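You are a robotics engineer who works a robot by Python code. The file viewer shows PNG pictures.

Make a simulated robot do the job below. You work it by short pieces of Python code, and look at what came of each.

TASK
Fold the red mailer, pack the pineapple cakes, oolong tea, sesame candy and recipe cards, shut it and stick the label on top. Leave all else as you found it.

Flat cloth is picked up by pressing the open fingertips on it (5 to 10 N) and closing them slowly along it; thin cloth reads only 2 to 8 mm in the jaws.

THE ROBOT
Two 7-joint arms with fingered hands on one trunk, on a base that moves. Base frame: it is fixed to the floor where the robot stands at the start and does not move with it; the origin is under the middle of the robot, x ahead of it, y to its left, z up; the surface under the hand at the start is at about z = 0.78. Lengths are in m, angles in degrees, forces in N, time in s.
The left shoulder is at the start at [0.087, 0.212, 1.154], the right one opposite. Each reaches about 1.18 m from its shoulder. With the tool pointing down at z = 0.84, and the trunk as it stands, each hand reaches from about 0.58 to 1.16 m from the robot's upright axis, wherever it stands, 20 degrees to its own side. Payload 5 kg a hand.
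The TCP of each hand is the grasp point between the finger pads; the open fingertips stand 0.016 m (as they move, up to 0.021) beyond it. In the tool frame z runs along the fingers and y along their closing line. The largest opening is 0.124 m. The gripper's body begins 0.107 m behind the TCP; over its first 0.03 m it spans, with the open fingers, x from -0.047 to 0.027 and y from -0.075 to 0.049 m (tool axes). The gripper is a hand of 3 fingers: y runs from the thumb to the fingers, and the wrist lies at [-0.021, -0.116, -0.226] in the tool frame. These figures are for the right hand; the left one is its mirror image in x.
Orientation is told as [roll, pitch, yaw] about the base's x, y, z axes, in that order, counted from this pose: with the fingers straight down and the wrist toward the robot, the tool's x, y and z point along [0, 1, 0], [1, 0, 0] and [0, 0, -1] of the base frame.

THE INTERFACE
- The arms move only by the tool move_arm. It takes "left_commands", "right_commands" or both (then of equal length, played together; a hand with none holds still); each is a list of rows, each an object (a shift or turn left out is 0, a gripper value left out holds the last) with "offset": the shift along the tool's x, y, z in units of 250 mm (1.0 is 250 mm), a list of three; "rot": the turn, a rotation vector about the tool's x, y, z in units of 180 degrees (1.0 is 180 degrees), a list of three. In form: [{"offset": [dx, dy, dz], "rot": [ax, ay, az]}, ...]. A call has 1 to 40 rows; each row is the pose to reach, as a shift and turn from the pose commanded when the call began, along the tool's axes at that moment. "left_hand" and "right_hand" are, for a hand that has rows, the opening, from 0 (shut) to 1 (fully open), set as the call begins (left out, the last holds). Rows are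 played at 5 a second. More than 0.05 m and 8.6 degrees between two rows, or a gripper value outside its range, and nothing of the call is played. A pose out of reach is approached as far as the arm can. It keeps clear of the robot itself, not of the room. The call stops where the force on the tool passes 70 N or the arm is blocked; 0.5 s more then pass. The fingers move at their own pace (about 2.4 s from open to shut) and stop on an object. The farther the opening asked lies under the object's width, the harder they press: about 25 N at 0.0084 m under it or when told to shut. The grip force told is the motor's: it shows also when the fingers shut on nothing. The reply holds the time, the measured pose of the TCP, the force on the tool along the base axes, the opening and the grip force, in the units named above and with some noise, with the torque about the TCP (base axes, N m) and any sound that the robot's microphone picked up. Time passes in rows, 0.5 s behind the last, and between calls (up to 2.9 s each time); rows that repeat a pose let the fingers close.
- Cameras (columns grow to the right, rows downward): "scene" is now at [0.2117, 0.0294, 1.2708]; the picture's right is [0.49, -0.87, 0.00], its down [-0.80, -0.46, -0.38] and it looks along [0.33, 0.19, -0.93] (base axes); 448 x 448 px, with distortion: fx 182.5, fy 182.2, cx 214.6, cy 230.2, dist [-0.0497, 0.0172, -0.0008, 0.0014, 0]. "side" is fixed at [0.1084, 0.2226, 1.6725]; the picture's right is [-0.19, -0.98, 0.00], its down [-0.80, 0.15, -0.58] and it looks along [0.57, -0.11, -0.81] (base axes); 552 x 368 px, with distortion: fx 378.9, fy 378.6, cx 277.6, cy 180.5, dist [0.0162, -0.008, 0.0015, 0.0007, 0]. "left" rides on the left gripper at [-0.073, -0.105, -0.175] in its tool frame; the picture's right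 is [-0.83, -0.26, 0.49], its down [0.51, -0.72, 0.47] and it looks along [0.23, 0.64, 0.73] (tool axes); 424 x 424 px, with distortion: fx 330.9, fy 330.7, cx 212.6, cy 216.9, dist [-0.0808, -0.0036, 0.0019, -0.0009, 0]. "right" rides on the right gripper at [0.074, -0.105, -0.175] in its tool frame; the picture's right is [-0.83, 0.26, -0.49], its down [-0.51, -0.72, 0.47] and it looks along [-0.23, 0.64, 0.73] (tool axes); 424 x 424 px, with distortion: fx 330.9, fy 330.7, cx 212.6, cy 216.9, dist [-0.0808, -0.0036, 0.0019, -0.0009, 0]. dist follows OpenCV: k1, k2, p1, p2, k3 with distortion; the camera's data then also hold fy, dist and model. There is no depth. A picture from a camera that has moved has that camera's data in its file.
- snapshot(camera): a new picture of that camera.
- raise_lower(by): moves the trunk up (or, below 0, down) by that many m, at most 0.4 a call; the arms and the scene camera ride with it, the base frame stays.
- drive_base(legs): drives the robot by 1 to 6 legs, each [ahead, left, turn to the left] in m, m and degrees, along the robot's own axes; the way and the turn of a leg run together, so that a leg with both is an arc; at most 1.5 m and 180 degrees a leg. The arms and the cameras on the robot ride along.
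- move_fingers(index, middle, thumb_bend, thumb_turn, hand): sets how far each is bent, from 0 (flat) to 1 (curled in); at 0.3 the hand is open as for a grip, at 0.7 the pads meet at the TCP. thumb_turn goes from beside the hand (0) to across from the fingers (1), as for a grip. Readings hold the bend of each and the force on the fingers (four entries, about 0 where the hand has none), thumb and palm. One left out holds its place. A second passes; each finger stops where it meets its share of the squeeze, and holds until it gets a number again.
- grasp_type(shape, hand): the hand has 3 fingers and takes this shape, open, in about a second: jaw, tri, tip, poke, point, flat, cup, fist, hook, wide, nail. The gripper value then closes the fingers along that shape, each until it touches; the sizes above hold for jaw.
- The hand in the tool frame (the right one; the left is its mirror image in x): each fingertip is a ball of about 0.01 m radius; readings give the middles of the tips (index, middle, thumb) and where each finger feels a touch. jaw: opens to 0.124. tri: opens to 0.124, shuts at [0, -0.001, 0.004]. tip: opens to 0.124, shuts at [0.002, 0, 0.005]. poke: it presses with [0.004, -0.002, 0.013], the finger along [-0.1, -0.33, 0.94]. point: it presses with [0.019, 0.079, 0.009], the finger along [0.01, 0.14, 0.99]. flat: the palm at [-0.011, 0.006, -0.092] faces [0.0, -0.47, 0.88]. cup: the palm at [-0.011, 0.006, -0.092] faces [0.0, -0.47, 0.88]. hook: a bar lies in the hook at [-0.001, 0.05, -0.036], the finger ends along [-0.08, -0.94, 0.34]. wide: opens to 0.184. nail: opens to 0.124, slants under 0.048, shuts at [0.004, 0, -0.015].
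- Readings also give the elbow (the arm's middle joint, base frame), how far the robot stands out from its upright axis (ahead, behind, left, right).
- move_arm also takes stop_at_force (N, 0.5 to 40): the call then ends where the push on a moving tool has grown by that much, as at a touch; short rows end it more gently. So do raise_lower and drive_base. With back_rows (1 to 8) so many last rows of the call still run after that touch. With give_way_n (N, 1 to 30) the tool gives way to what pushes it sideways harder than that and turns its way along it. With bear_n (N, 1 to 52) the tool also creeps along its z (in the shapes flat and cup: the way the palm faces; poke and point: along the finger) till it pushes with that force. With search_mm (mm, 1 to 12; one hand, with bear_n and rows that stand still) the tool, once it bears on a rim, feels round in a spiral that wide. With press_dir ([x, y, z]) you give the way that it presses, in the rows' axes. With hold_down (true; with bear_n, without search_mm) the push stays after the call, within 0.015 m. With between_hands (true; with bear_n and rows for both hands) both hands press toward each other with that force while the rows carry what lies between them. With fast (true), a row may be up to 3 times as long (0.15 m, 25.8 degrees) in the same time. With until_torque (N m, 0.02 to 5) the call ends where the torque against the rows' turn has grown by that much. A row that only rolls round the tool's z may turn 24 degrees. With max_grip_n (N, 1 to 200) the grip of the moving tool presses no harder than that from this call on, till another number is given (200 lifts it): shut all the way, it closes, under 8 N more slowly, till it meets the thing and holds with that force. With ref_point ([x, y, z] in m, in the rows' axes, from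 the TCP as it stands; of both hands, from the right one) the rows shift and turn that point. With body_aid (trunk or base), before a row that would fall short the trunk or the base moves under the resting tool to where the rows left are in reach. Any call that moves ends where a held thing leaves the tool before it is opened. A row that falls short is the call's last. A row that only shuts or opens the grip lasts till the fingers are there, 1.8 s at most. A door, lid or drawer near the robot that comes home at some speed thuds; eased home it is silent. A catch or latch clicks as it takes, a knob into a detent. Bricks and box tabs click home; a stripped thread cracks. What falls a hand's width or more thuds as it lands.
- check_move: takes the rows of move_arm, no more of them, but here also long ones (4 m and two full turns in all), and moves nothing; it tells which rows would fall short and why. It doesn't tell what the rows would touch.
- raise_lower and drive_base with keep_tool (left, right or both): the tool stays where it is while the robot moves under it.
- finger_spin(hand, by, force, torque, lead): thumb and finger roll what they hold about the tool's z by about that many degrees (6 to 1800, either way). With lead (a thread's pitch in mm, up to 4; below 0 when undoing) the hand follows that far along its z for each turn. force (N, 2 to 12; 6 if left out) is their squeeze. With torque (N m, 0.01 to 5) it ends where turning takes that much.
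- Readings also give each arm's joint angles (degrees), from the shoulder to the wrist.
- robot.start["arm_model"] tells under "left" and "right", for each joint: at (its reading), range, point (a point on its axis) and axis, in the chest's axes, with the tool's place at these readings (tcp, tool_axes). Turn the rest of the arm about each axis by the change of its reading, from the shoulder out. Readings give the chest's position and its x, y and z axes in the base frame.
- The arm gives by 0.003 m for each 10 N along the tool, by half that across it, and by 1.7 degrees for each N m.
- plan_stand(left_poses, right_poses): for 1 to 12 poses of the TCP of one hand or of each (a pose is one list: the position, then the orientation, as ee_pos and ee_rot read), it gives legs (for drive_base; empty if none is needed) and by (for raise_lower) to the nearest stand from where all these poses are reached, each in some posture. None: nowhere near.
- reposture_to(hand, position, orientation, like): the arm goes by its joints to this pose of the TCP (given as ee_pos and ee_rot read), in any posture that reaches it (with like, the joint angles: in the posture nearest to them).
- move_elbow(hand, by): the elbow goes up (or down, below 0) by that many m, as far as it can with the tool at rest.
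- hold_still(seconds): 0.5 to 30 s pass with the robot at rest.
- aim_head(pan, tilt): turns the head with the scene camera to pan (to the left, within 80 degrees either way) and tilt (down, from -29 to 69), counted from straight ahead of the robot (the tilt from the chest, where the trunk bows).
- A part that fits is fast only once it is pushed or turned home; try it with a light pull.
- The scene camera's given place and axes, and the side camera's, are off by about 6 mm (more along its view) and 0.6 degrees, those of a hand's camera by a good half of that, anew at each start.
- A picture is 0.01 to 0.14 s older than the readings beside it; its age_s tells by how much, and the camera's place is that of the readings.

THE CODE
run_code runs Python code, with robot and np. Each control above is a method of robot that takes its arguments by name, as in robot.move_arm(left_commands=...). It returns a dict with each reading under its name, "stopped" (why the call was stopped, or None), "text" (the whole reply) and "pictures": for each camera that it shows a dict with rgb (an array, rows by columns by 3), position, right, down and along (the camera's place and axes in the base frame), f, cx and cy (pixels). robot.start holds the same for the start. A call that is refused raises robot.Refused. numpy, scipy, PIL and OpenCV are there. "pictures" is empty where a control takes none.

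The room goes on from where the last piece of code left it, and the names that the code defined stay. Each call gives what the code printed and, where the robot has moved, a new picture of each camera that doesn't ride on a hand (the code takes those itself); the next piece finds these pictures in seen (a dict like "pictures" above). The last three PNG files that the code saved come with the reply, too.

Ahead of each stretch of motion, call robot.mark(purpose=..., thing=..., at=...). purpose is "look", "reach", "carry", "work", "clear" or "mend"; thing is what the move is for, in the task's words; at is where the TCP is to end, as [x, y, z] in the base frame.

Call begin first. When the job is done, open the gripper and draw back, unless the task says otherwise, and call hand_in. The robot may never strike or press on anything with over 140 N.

Request:
begin()

```text
The code runs in /workdir/runs/start0.
time_s: 0.0
left_ee_pos: [0.5146, 0.4193, 0.9756]
left_ee_rot: [0.0, -0.1, 0.0]
left_ft_force: [0.1, -0.5, -0.5]
left_ft_torque: [0.02, 0.01, 0.04]
left_finger_gap: 0.1236
left_gripper_force: 0.0
left_shape: jaw
left_bend: [0.3, 0.3, 0.3, 0.97]
left_finger forces: [0.1, 0.0, 0.1, 0.0, 0.0, 0.0]
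left_fingertips: [[-0.0088, 0.0704, 0.0042], [0.0156, 0.0704, 0.0051], [-0.0005, -0.0726, 0.0015]]
left_joint angles: [34.3, 55.8, 26.9, 139.1, 62.0, -102.0, 28.0]
left_elbow: [0.1258, 0.6166, 0.8956]
right_ee_pos: [0.6733, -0.0824, 0.9682]
right_ee_rot: [0.0, 0.1, 0.0]
right_ft_force: [0.6, -0.7, -0.1]
right_ft_torque: [0.03, -0.01, 0.03]
right_finger_gap: 0.1237
right_gripper_force: 0.1
right_shape: jaw
right_bend: [0.3, 0.3, 0.3, 0.97]
right_finger forces: [0.0, 0.0, 0.0, 0.0, 0.0, 0.0]
right_fingertips: [[0.009, 0.071, 0.0045], [-0.0155, 0.0717, 0.0048], [-0.0002, -0.0715, 0.0015]]
right_joint angles: [83.2, 27.7, -37.6, 125.4, 33.6, -115.2, 51.7]
right_elbow: [0.4375, -0.4161, 0.904]
trunk travel left (down, up): [-0.347, 0.216]
robot x, y, heading: [0.0026, -0.0001, -0.0]
stands out: [0.771, 0.285, 0.712, 0.506]
chest position: [0.0709, -0.0002, 1.1655]
chest axes: [[0.8415, 0.0, -0.5403], [0.0, 1.0, 0.0], [0.5403, 0.0, 0.8415]]
head pan, tilt: [29.6, 67.7]
at 0 s; pictures: scene, side
```

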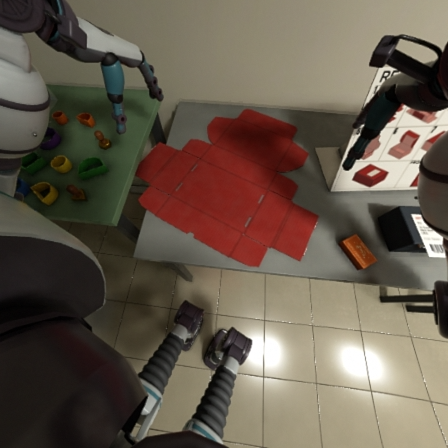

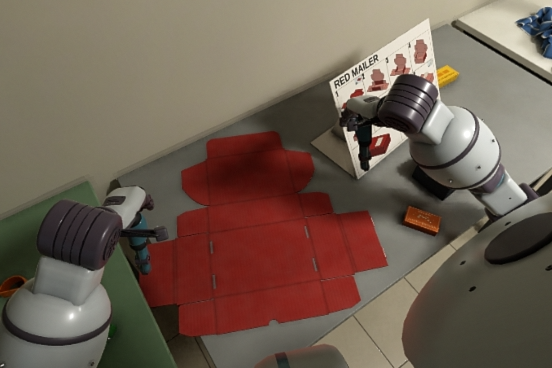

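```python
import numpy as np, cv2, os
from PIL import Image
print(robot.start.keys())
for k,v in robot.start.items():
    if k not in ('pictures','text','arm_model'): print(k,v)
print(robot.start['arm_model'])
for n,p in robot.start['pictures'].items():
    print(n,{k:v for k,v in p.items() if k!='rgb'})
def save(p,name,s=2,crop=None):
    im=p['rgb'] if isinstance(p,dict) else p
    if crop is not None:
        x0,y0,x1,y1=crop; im=im[y0:y1,x0:x1]
    im=cv2.resize(np.ascontiguousarray(im),None,fx=s,fy=s,interpolation=cv2.INTER_CUBIC)
    Image.fromarray(im).save(name)
save(robot.start['pictures']['scene'],'a.png',2.5)
save(robot.start['pictures']['side'],'b.png',2.5)
print([m for m in dir(robot) if not m.startswith('_')])
```

```text
dict_keys(['stopped', 'text', 'time_s', 'left_ee_pos', 'left_ee_rot', 'left_ft_force', 'left_ft_torque', 'left_finger_gap', 'left_gripper_force', 'left_shape', 'left_bend', 'left_finger forces', 'left_fingertips', 'left_joint angles', 'left_elbow', 'right_ee_pos', 'right_ee_rot', 'right_ft_force', 'right_ft_torque', 'right_finger_gap', 'right_gripper_force', 'right_shape', 'right_bend', 'right_finger forces', 'right_fingertips', 'right_joint angles', 'right_elbow', 'trunk travel left (down, up)', 'robot x, y, heading', 'stands out', 'chest position', 'chest axes', 'head pan, tilt', 'pictures', 'arm_model'])
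stopped None
time_s 0.0
left_ee_pos [0.5146, 0.4193, 0.9756]
left_ee_rot [0.0, -0.1, 0.0]
left_ft_force [0.1, -0.5, -0.5]
left_ft_torque [0.02, 0.01, 0.04]
left_finger_gap 0.1236
left_gripper_force 0.0
left_shape jaw
left_bend [0.3, 0.3, 0.3, 0.97]
left_finger forces [0.1, 0.0, 0.1, 0.0, 0.0, 0.0]
left_fingertips [[-0.0088, 0.0704, 0.0042], [0.0156, 0.0704, 0.0051], [-0.0005, -0.0726, 0.0015]]
left_joint angles [34.3, 55.8, 26.9, 139.1, 62.0, -102.0, 28.0]
left_elbow [0.1258, 0.6166, 0.8956]
right_ee_pos [0.6733, -0.0824, 0.9682]
right_ee_rot [0.0, 0.1, 0.0]
right_ft_force [0.6, -0.7, -0.1]
right_ft_torque [0.03, -0.01, 0.03]
right_finger_gap 0.1237
right_gripper_force 0.1
right_shape jaw
right_bend [0.3, 0.3, 0.3, 0.97]
right_finger forces [0.0, 0.0, 0.0, 0.0, 0.0, 0.0]
right_fingertips [[0.009, 0.071, 0.0045], [-0.0155, 0.0717, 0.0048], [-0.0002, -0.0715, 0.0015]]
right_joint angles [83.2, 27.7, -37.6, 125.4, 33.6, -115.2, 51.7]
right_elbow [0.4375, -0.4161, 0.904]
trunk travel left (down, up) [-0.347, 0.216]
robot x, y, heading [0.0026, -0.0001, -0.0]
stands out [0.771, 0.285, 0.712, 0.506]
chest position [0.0709, -0.0002, 1.1655]
chest axes [[0.8415, 0.0, -0.5403], [0.0, 1.0, 0.0], [0.5403, 0.0, 0.8415]]
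head pan, tilt [29.6, 67.7]
{'left': {'at': [34.31, 55.8, 26.88, 139.11, 61.99, -102.01, 28.0], 'range': [[-66.0, 170.0], [-23.0, 147.0], [-147.0, 147.0], [2.0, 144.0], [-164.0, 164.0], [-115.0, 115.0], [-172.0, 172.0]], 'point': [[0.02, 0.1279, 0.0], [0.02, 0.2117, 0.0], [0.0655, 0.3304, -0.0666], [0.1905, 0.6165, -0.193], [0.227, 0.578, -0.0572], [0.2585, 0.4402, 0.2078], [0.31, 0.4402, 0.1886]], 'axis': [[0.0, -1.0, 0.0], [0.826, 0.0, 0.5636], [-0.3168, -0.8271, 0.4643], [0.7893, -0.5014, -0.3545], [-0.1048, 0.4589, -0.8823], [-0.1635, -0.8831, -0.4398], [-0.9377, 0.0006, 0.3475]], 'slides': [False, False, False, False, False, False, False], 'tcp': [0.4777, 0.4187, 0.0804], 'tool_axes': [[0.0005, 1.0, -0.0004], [0.8418, -0.0002, 0.5397], [0.5397, -0.0006, -0.8418]]}, 'right': {'at': [83.21, 27.72, -37.63, 125.45, 33.6, -115.17, 51.67], 'range': [[-66.0, 170.0], [-23.0, 147.0], [-147.0, 147.0], [2.0, 144.0], [-164.0, 164.0], [-115.0, 115.0], [-172.0, 172.0]], 'point': [[0.02, -0.128, 0.0], [0.02, -0.2117, 0.0], [0.1462, -0.2785, -0.015], [0.454, -0.4149, -0.023], [0.4587, -0.3169, 0.0848], [0.3975, -0.1037, 0.2872], [0.4491, -0.1037, 0.2681]], 'axis': [[0.0, -1.0, 0.0], [-0.1182, 0.0, -0.993], [0.879, -0.4652, -0.1046], [-0.2937, -0.7011, 0.6498], [-0.2038, 0.7101, 0.674], [0.2722, -0.6202, 0.7357], [0.9378, -0.0001, -0.3472]], 'slides': [False, False, False, False, False, False, False], 'tcp': [0.6168, -0.0823, 0.16], 'tool_axes': [[0.0002, 1.0, 0.0], [0.8416, -0.0001, 0.54], [0.54, -0.0001, -0.8416]]}}
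scene {'position': array([0.2117, 0.0294, 1.2708]), 'right': array([ 0.4936, -0.8697,  0.    ]), 'down': array([-0.8046, -0.4567, -0.3796]), 'along': array([ 0.3302,  0.1874, -0.9251]), 'f': 182.5, 'cx': 214.6, 'cy': 230.2, 'fy': 182.2, 'dist': array([-0.0497,  0.0172, -0.0008,  0.0014,  0.    ]), 'model': 'radial', 'age_s': 0.107}
right {'position': array([ 0.5703, -0.0085,  1.1404]), 'right': array([ 0.2615, -0.8306,  0.4915]), 'down': array([-0.7216, -0.5065, -0.4719]), 'along': array([ 0.641 , -0.2313, -0.7319]), 'f': 330.9, 'cx': 212.6, 'cy': 216.9, 'fy': 330.7, 'dist': array([-0.0808, -0.0036,  0.0019, -0.0009,  0.    ]), 'model': 'radial', 'age_s': 0.099}
left {'position': array([0.4111, 0.346 , 1.1485]), 'right': array([-0.2622, -0.8296, -0.4931]), 'down': array([-0.7216,  0.5078, -0.4706]), 'along': array([ 0.6408,  0.2323, -0.7317]), 'f': 330.9, 'cx': 212.6, 'cy': 216.9, 'fy': 330.7, 'dist': array([-0.0808, -0.0036,  0.0019, -0.0009,  0.    ]), 'model': 'radial', 'age_s': 0.095}
side {'position': array([0.1084, 0.2226, 1.6725]), 'right': array([-0.1895, -0.9819,  0.    ]), 'down': array([-0.7966,  0.1538, -0.5846]), 'along': array([ 0.574 , -0.1108, -0.8114]), 'f': 378.9, 'cx': 277.6, 'cy': 180.5, 'fy': 378.6, 'dist': array([ 0.0162, -0.008 ,  0.0015,  0.0007,  0.    ]), 'model': 'radial', 'age_s': 0.122}
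['Refused', 'start']
at 0 s; pictures: a.png, b.png
```

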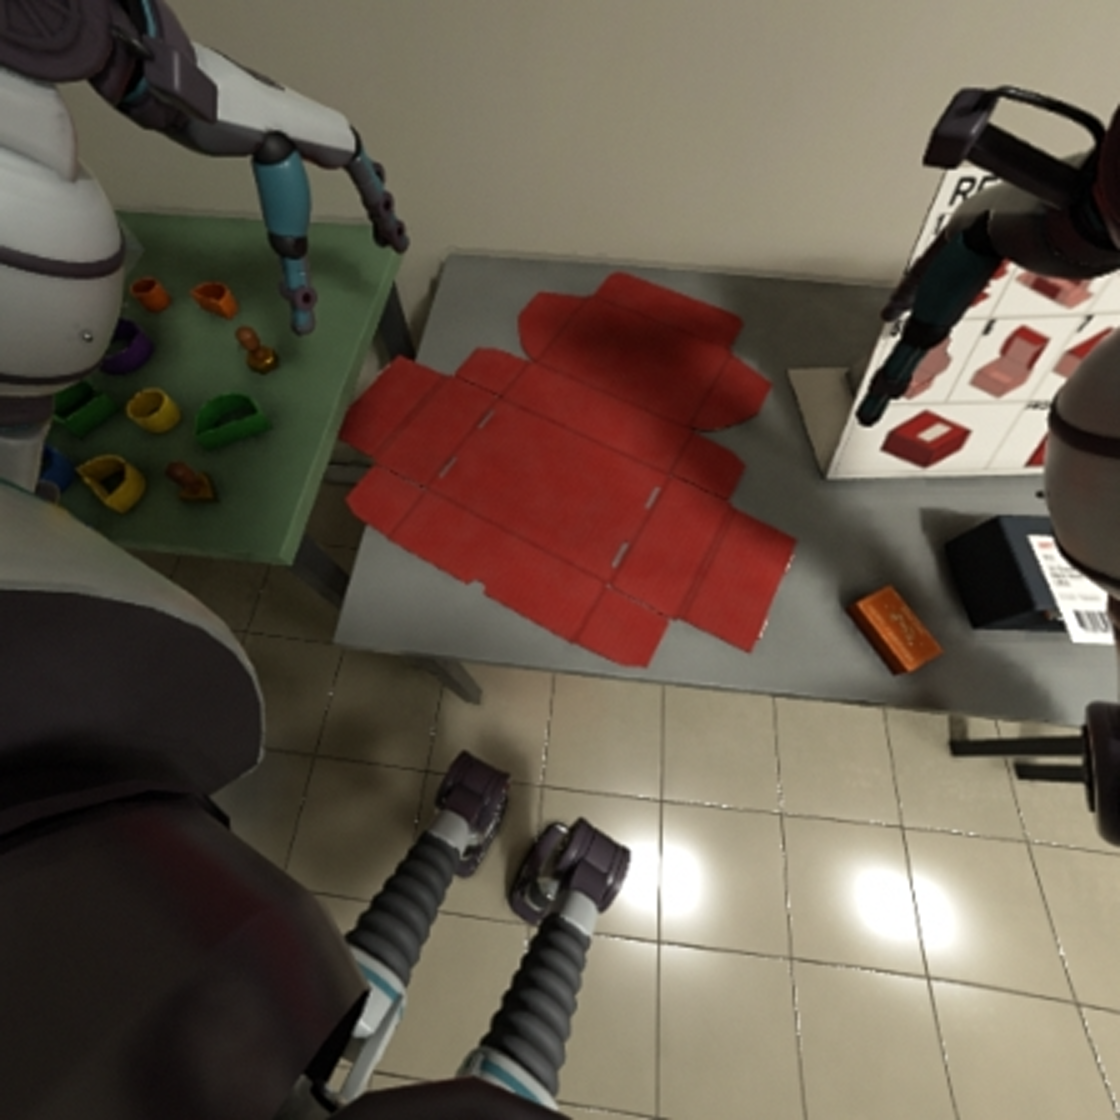

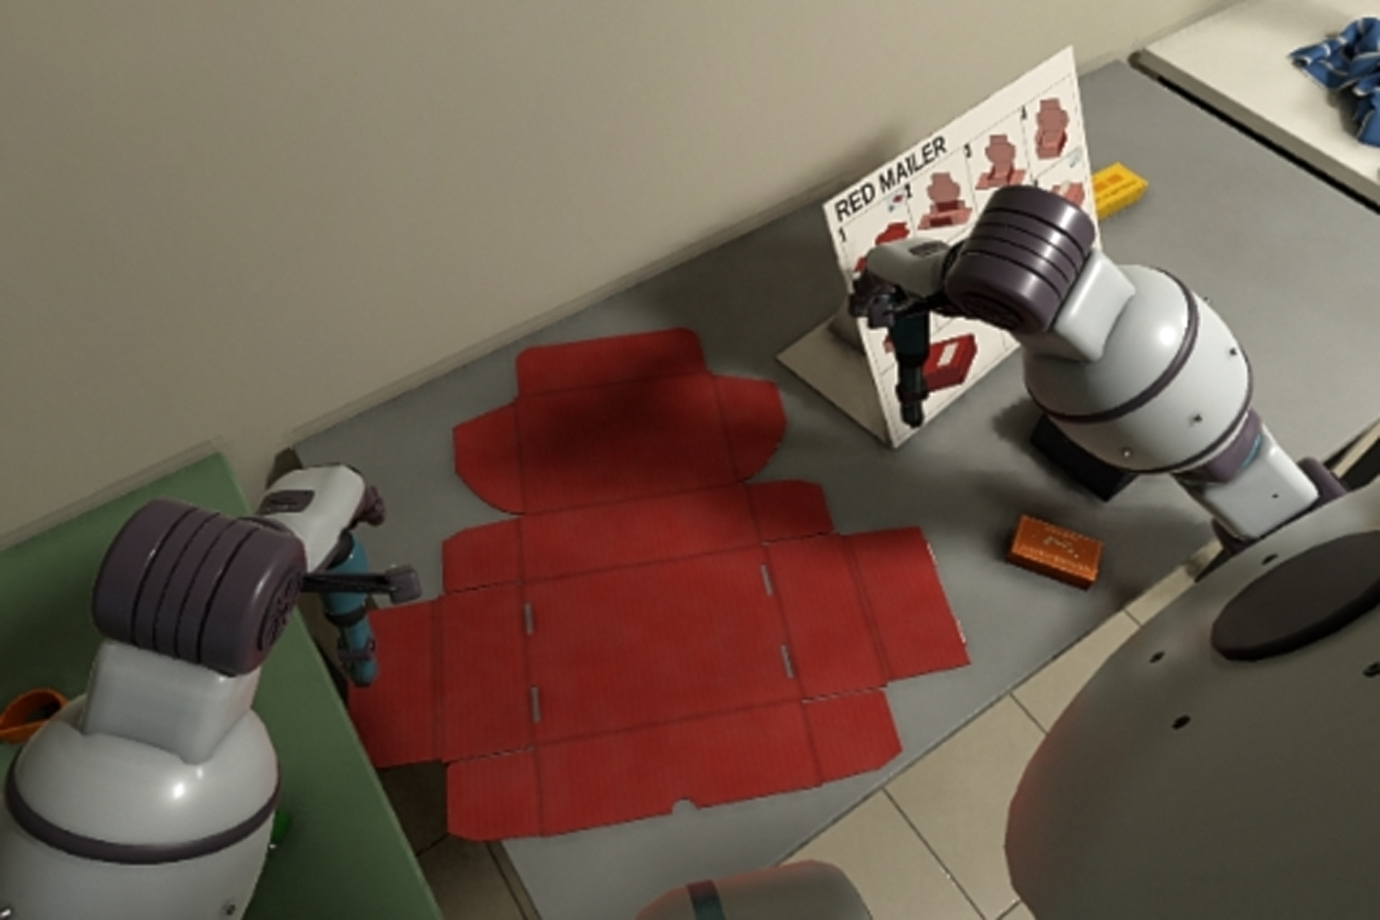

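```python
save(robot.start['pictures']['left'],'a.png',2.5)
save(robot.start['pictures']['right'],'b.png',2.5)
```

```text
at 0 s; pictures: a.png, b.png
```

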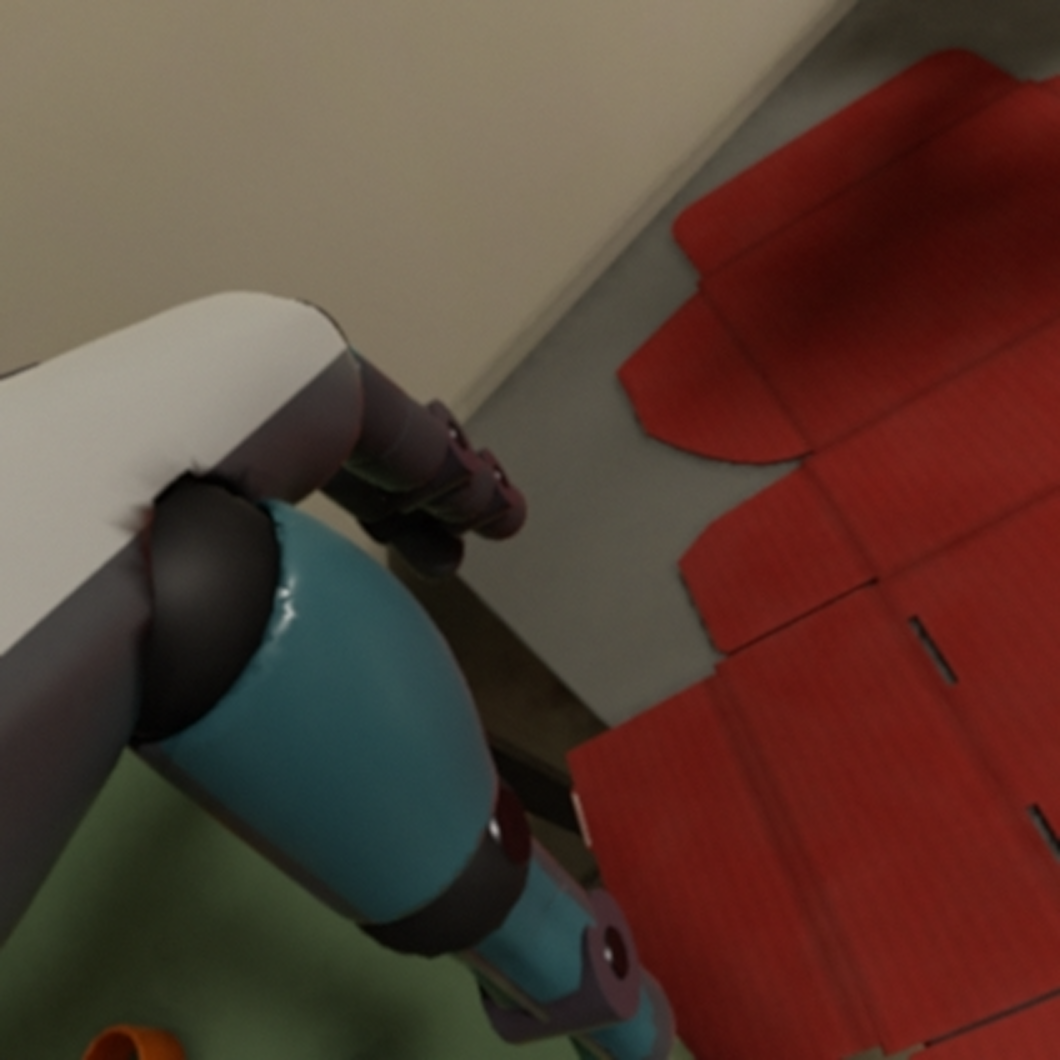

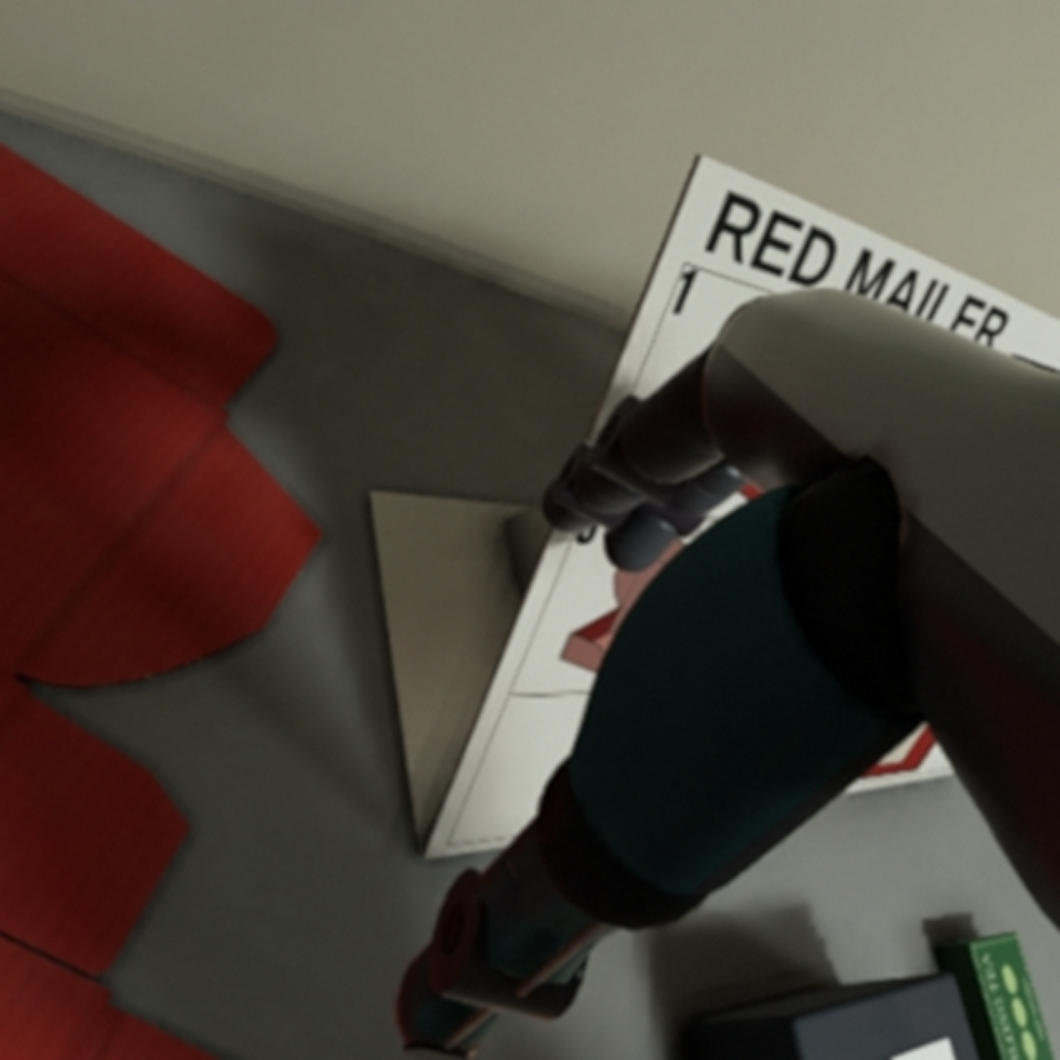

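```python
def camK(p):
    return np.array([[p['f'],0,p['cx']],[0,p.get('fy',p['f']),p['cy']],[0,0,1.0]])
def camR(p):
    return np.array([p['right'],p['down'],p['along']],float)
def proj(p,P):
    P=np.atleast_2d(np.asarray(P,float))
    c=(P-p['position'])@camR(p).T
    x=c[:,0]/c[:,2]; y=c[:,1]/c[:,2]
    k1,k2,p1,p2,k3=p['dist']
    r2=x*x+y*y
    f=1+k1*r2+k2*r2*r2+k3*r2**3
    xd=x*f+2*p1*x*y+p2*(r2+2*x*x); yd=y*f+p1*(r2+2*y*y)+2*p2*x*y
    uv=np.stack([p['f']*xd+p['cx'],p.get('fy',p['f'])*yd+p['cy']],1)
    bad=(c[:,2]<=0.01)|(r2>(3.5 if p['f']<200 else 1.3))
    uv[bad]=-1000
    return uv
def ray(p,uv):
    uv=np.atleast_2d(np.asarray(uv,float))
    n=cv2.undistortPointsIter(uv.reshape(-1,1,2),camK(p),np.asarray(p['dist'],float),None,None,(3,50,1e-9)).reshape(-1,2)
    d=np.c_[n,np.ones(len(n))]@camR(p)
    return d/np.linalg.norm(d,axis=1,keepdims=True)
def onz(p,uv,z):
    d=ray(p,uv); t=(z-p['position'][2])/d[:,2]
    return p['position']+d*t[:,None]
def tri(obs):
    A=np.zeros((3,3));b=np.zeros(3)
    for p,uv in obs:
        d=ray(p,uv)[0]; M=np.eye(3)-np.outer(d,d); A+=M; b+=M@p['position']
    X=np.linalg.solve(A,b)
    return X,[np.round(proj(p,X)[0]-np.array(uv),1) for p,uv in obs]
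def ortho(p,z,xr,yr,res=0.001,grid=0.05,name=None,gain=1.0):
    # up = +x, left = +y
    xs=np.arange(xr[1],xr[0],-res); ys=np.arange(yr[1],yr[0],-res)
    X,Y=np.meshgrid(xs,ys,indexing='ij')
    uv=proj(p,np.c_[X.ravel(),Y.ravel(),np.full(X.size,z)]).astype(np.float32)
    im=cv2.remap(p['rgb'],uv[:,0].reshape(X.shape),uv[:,1].reshape(X.shape),cv2.INTER_CUBIC)
    im=np.clip(im.astype(float)*gain,0,255).astype(np.uint8)
    if grid:
        o=im.copy()
        for x in np.arange(np.ceil(xr[0]/grid)*grid,xr[1],grid):
            r=int(round((xr[1]-x)/res)); cv2.line(o,(0,r),(im.shape[1],r),(0,255,255),1)
        for y in np.arange(np.ceil(yr[0]/grid)*grid,yr[1],grid):
            c=int(round((yr[1]-y)/res)); cv2.line(o,(c,0),(c,im.shape[0]),(0,255,255),1)
        im=cv2.addWeighted(im,0.75,o,0.25,0)
        for x in np.arange(np.ceil(xr[0]/grid)*grid,xr[1],grid):
            r=int(round((xr[1]-x)/res)); cv2.putText(im,'%.2f'%x,(2,r-2),0,0.4,(255,255,0),1)
        for y in np.arange(np.ceil(yr[0]/grid)*grid,yr[1],grid):
            c=int(round((yr[1]-y)/res)); cv2.putText(im,'%.2f'%y,(c+2,12),0,0.4,(255,255,0),1)
    if name: Image.fromarray(im).save(name)
    return im
P0=robot.start['pictures']
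ortho(P0['scene'],0.78,(0.15,1.0),(-0.55,0.65),name='a.png',gain=1.3)
ortho(P0['side'],0.78,(0.15,1.0),(-0.55,0.65),name='b.png',gain=1.3)
save(P0['side'],'c.png',5,(300,0,552,250))
```

```text
at 0 s; pictures: a.png, b.png, c.png
```

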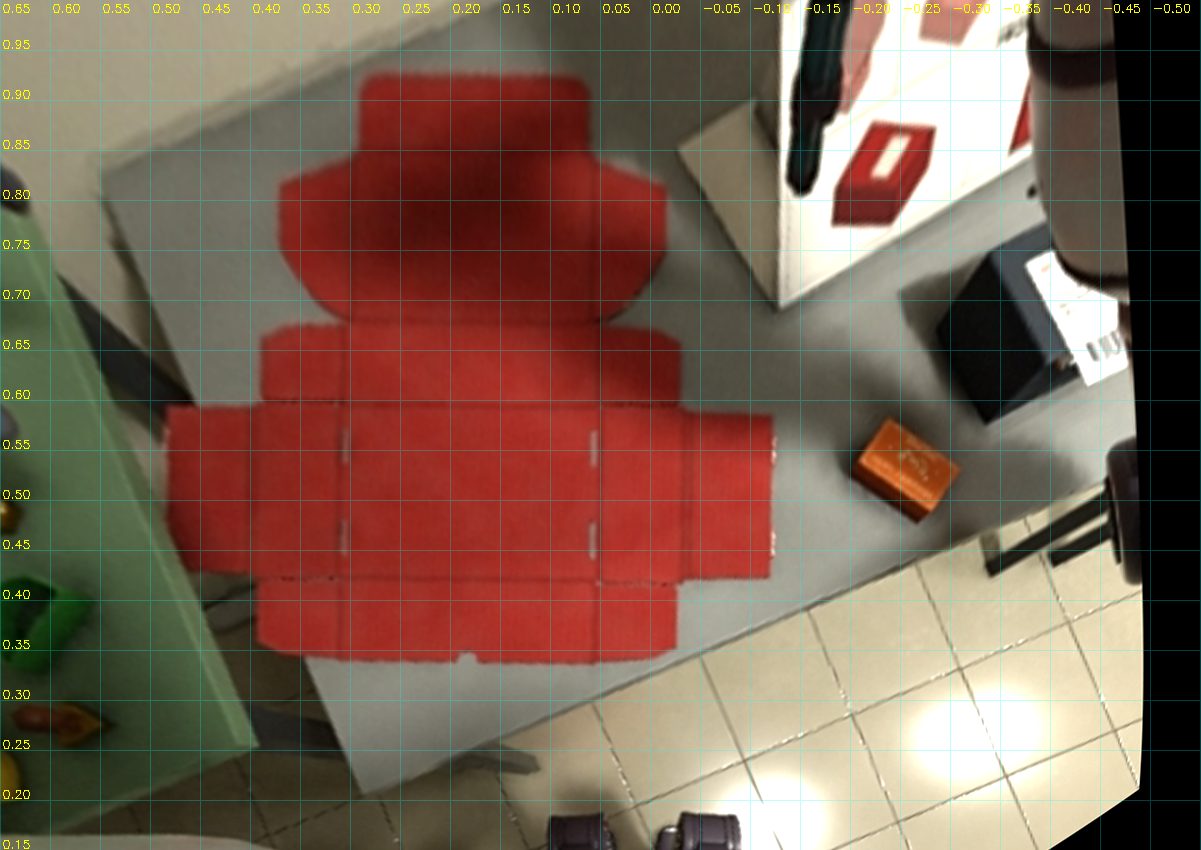

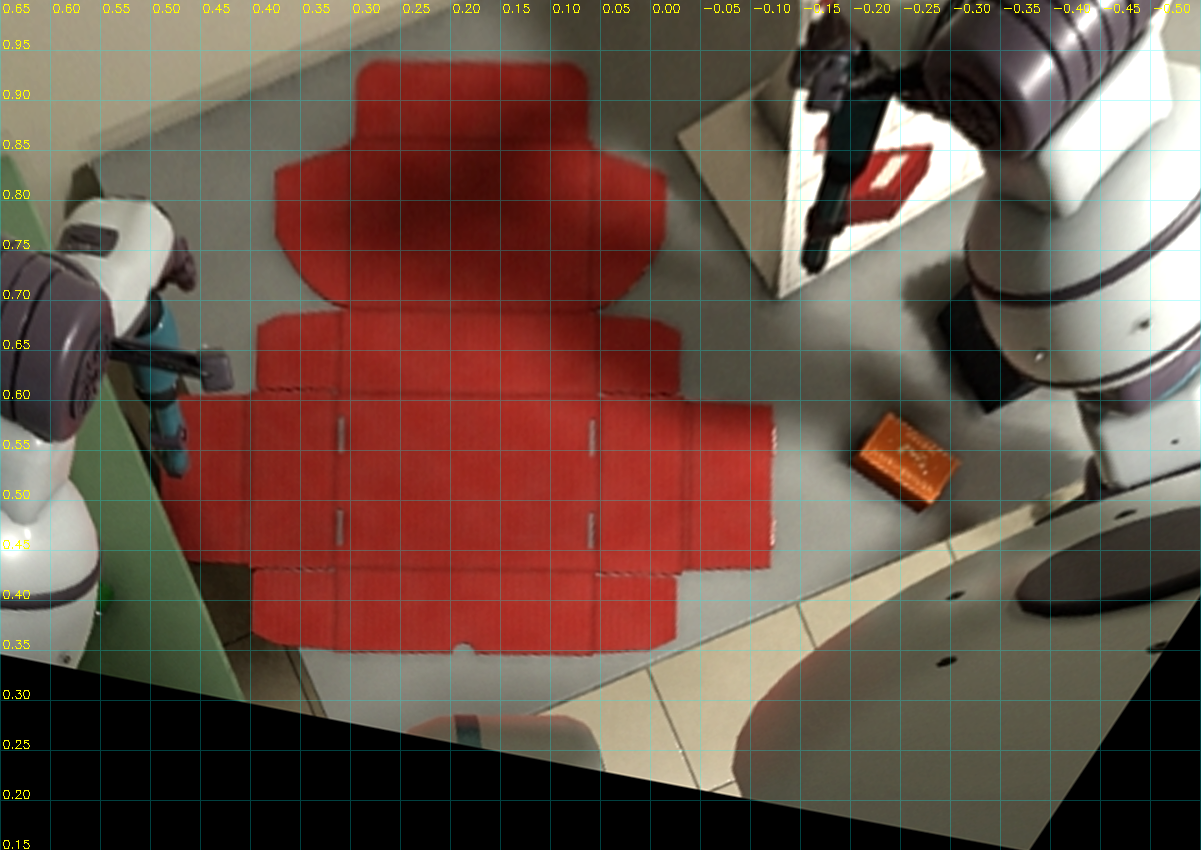

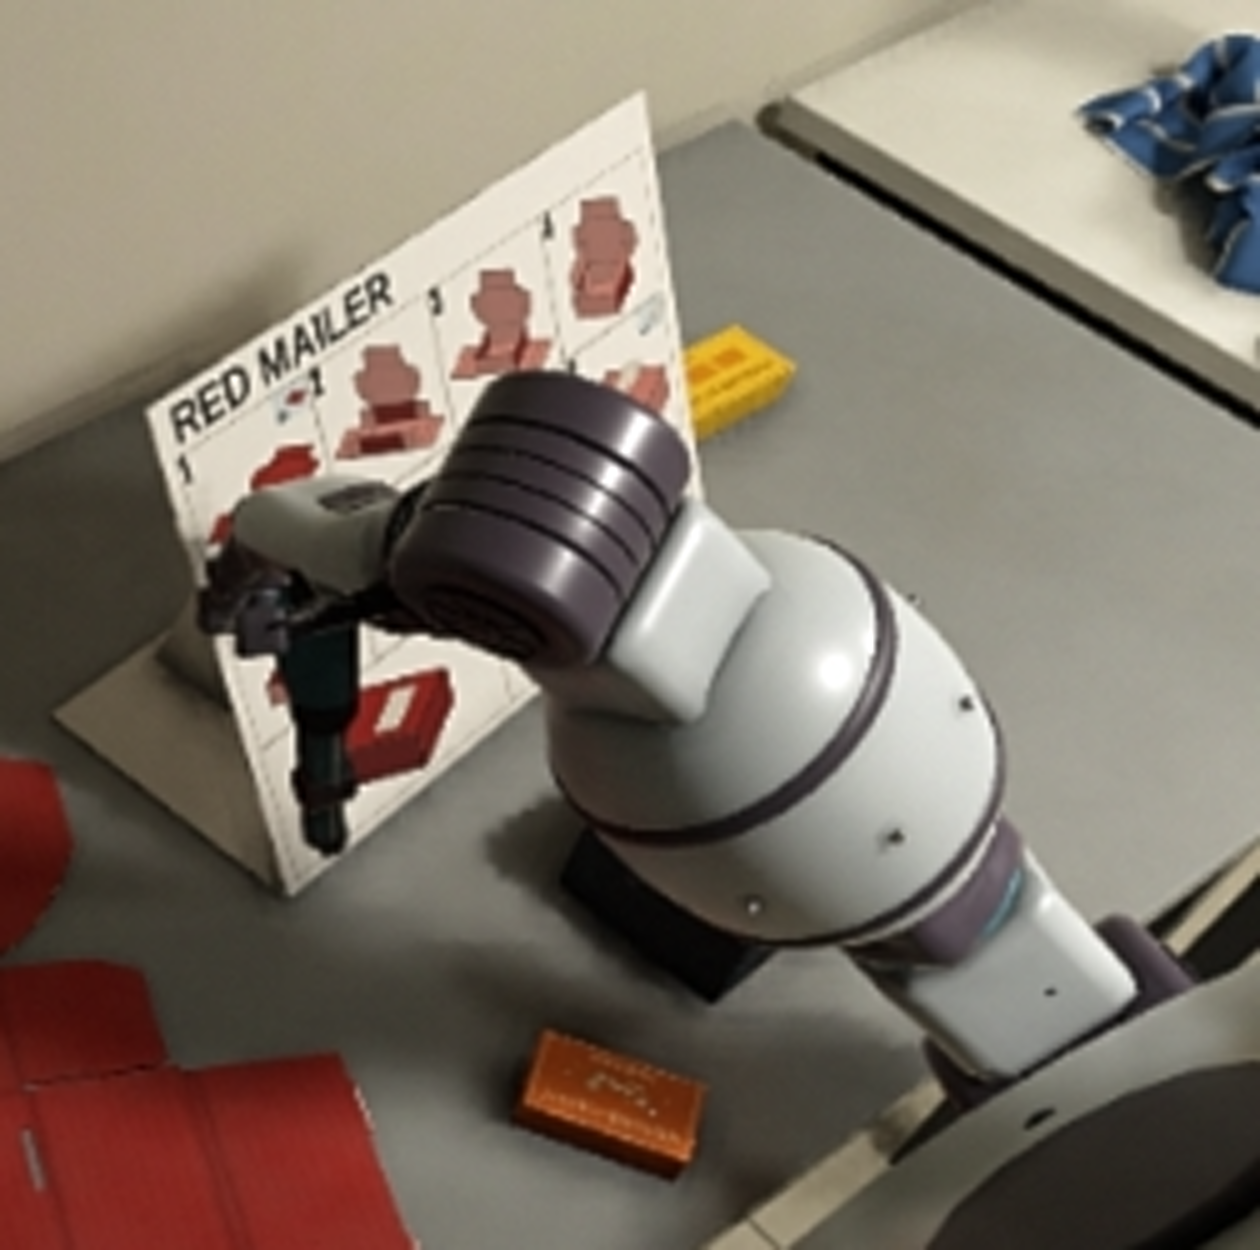

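```python
def snap(cam,n=1):
    ims=[]
    for i in range(n):
        r=robot.snapshot(camera=cam)
        p=dict(r['pictures'][cam]); ims.append(p['rgb'].astype(np.float32))
    p['rgb']=np.clip(np.mean(ims,0)+0.5,0,255).astype(np.uint8)
    global last
    last=r
    return p
A0={c:snap(c,4) for c in ['scene','side','left','right']}
print(last['text'][:600])
def gam(im,g=0.7):
    return (255*(im/255.0)**g).astype(np.uint8)
save(gam(A0['side']['rgb']),'a.png',5,(120,115,410,350))
save(gam(A0['scene']['rgb']),'b.png',6,(120,95,340,285))
```

```text
taken
at 0 s; pictures: a.png, b.png
```

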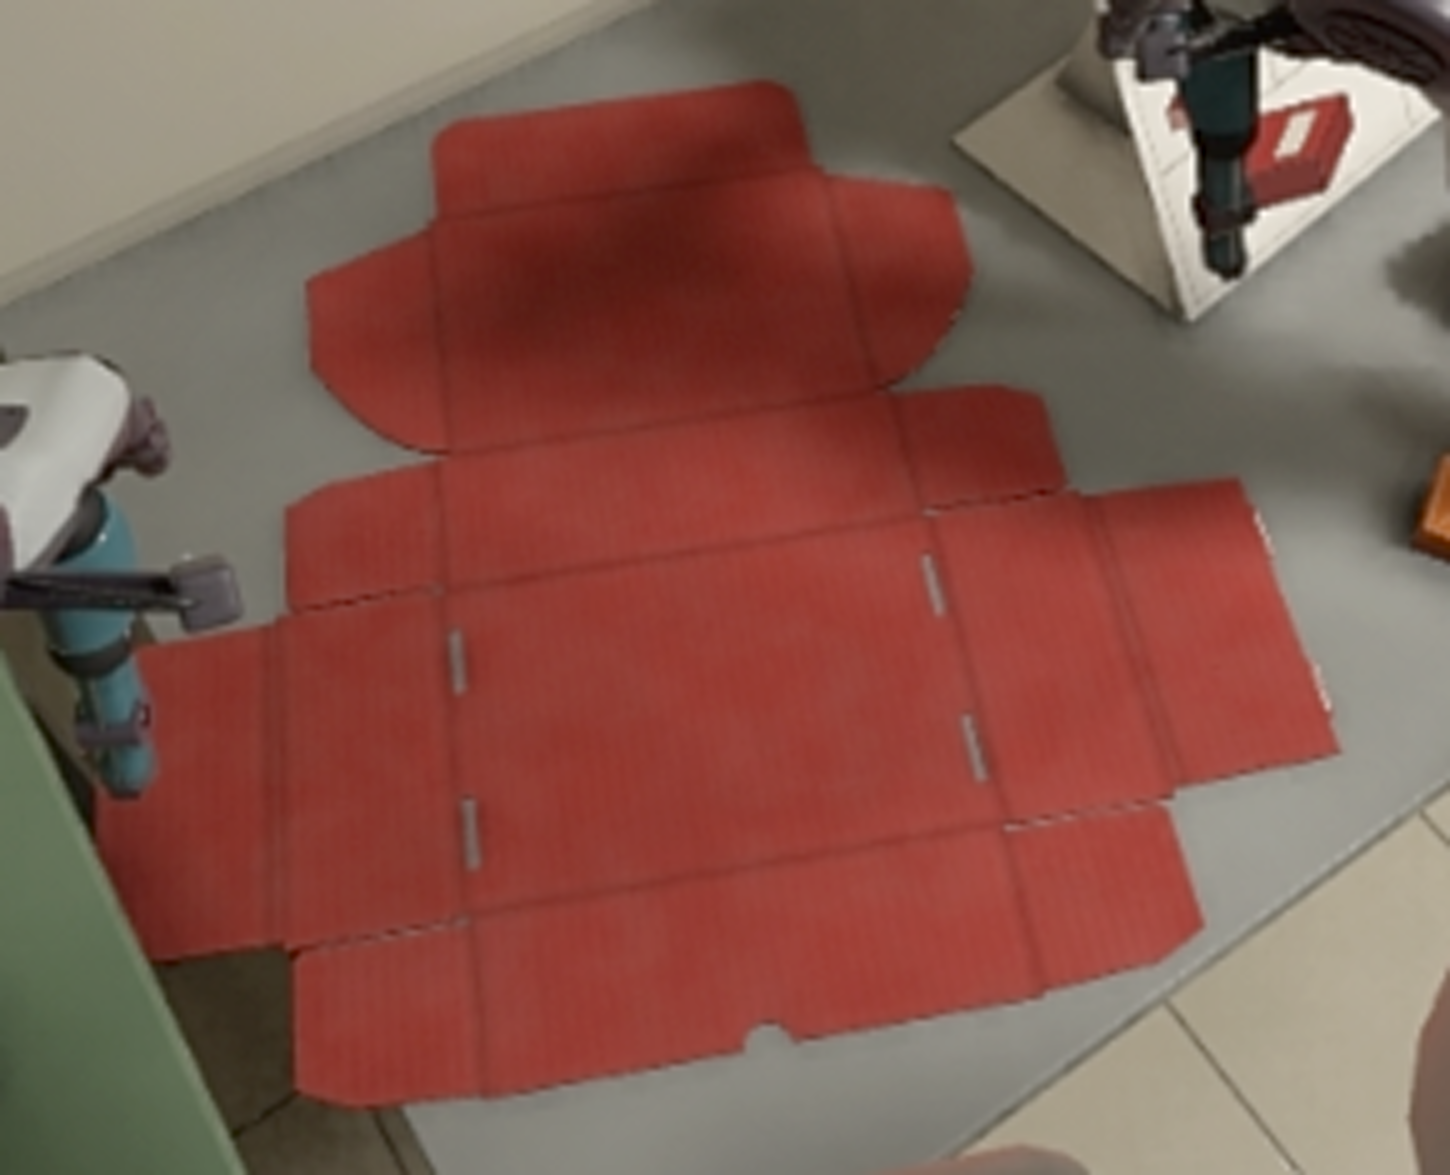

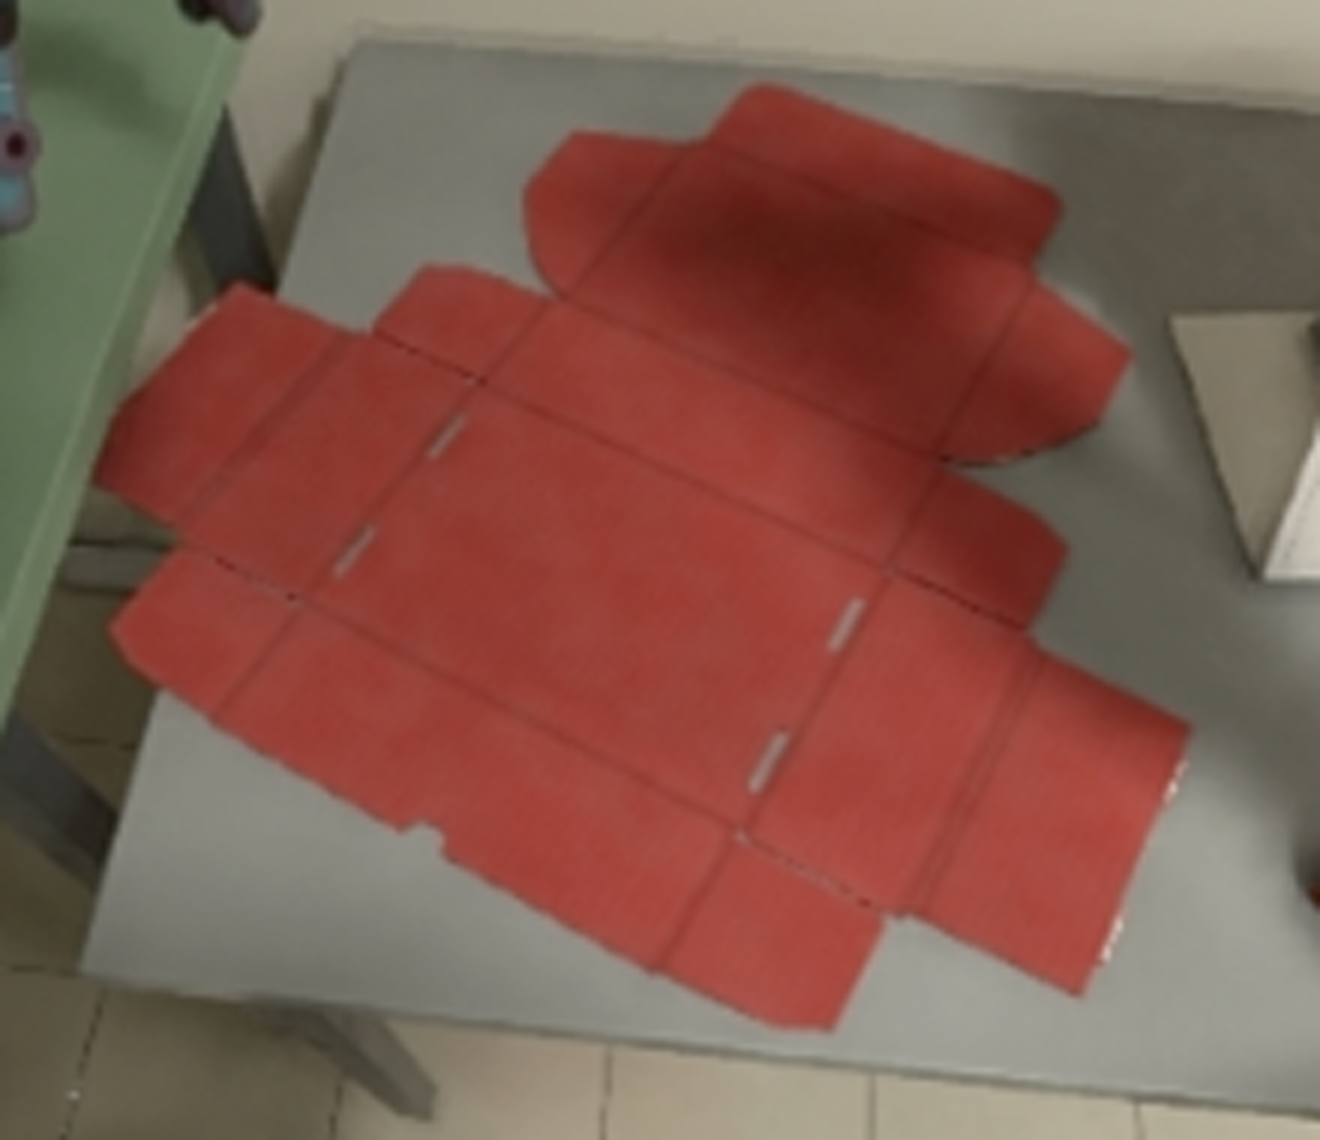

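```python
robot.mark(purpose='look',thing='instruction card and goods',at=[0.6733,-0.0824,0.9682])
r=robot.aim_head(pan=-22,tilt=42)
print(r['text'])
S1=snap('scene',4)
print({k:v for k,v in S1.items() if k!='rgb'})
save(gam(S1['rgb'],0.8),'a.png',3)
```

```text
time_s: 1.6
left_ee_pos: [0.5145, 0.4193, 0.9756]
left_ee_rot: [0.0, -0.1, 0.0]
left_ft_force: [0.0, 0.2, -0.5]
left_ft_torque: [0.02, 0.01, 0.02]
left_finger_gap: 0.1236
left_gripper_force: 0.0
left_shape: jaw
left_bend: [0.3, 0.3, 0.3, 0.97]
left_finger forces: [0.1, 0.0, 0.0, 0.0, 0.1, 0.0]
left_fingertips: [[-0.0088, 0.0704, 0.0042], [0.0156, 0.0704, 0.0051], [-0.0005, -0.0726, 0.0015]]
left_joint angles: [34.3, 55.8, 26.9, 139.1, 62.0, -102.0, 28.0]
left_elbow: [0.1258, 0.6166, 0.8956]
right_ee_pos: [0.6733, -0.0824, 0.9681]
right_ee_rot: [0.0, 0.1, 0.0]
right_ft_force: [-0.4, -0.8, 0.1]
right_ft_torque: [0.03, 0.0, -0.02]
right_finger_gap: 0.1238
right_gripper_force: 0.0
right_shape: jaw
right_bend: [0.3, 0.3, 0.3, 0.97]
right_finger forces: [0.0, 0.1, 0.0, 0.1, 0.0, 0.0]
right_fingertips: [[0.009, 0.071, 0.0045], [-0.0155, 0.0717, 0.0048], [-0.0002, -0.0715, 0.0015]]
right_joint angles: [83.2, 27.7, -37.6, 125.4, 33.6, -115.2, 51.7]
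right_elbow: [0.4375, -0.4161, 0.904]
trunk travel left (down, up): [-0.347, 0.216]
robot x, y, heading: [0.0026, -0.0001, -0.0]
stands out: [0.771, 0.285, 0.712, 0.506]
chest position: [0.0709, -0.0002, 1.1655]
chest axes: [[0.8415, 0.0, -0.5403], [0.0, 1.0, 0.0], [0.5403, 0.0, 0.8415]]
head pan, tilt: [-22.0, 41.9]
{'position': array([ 0.2416, -0.0329,  1.3046]), 'right': array([-0.3746, -0.9272,  0.    ]), 'down': array([-0.6193,  0.2502, -0.7443]), 'along': array([ 0.6901, -0.2788, -0.6679]), 'f': 182.5, 'cx': 214.6, 'cy': 230.2, 'fy': 182.2, 'dist': array([-0.0497,  0.0172, -0.0008,  0.0014,  0.    ]), 'model': 'radial', 'age_s': 0.112}
at 2 s; pictures: scene, side, a.png
```

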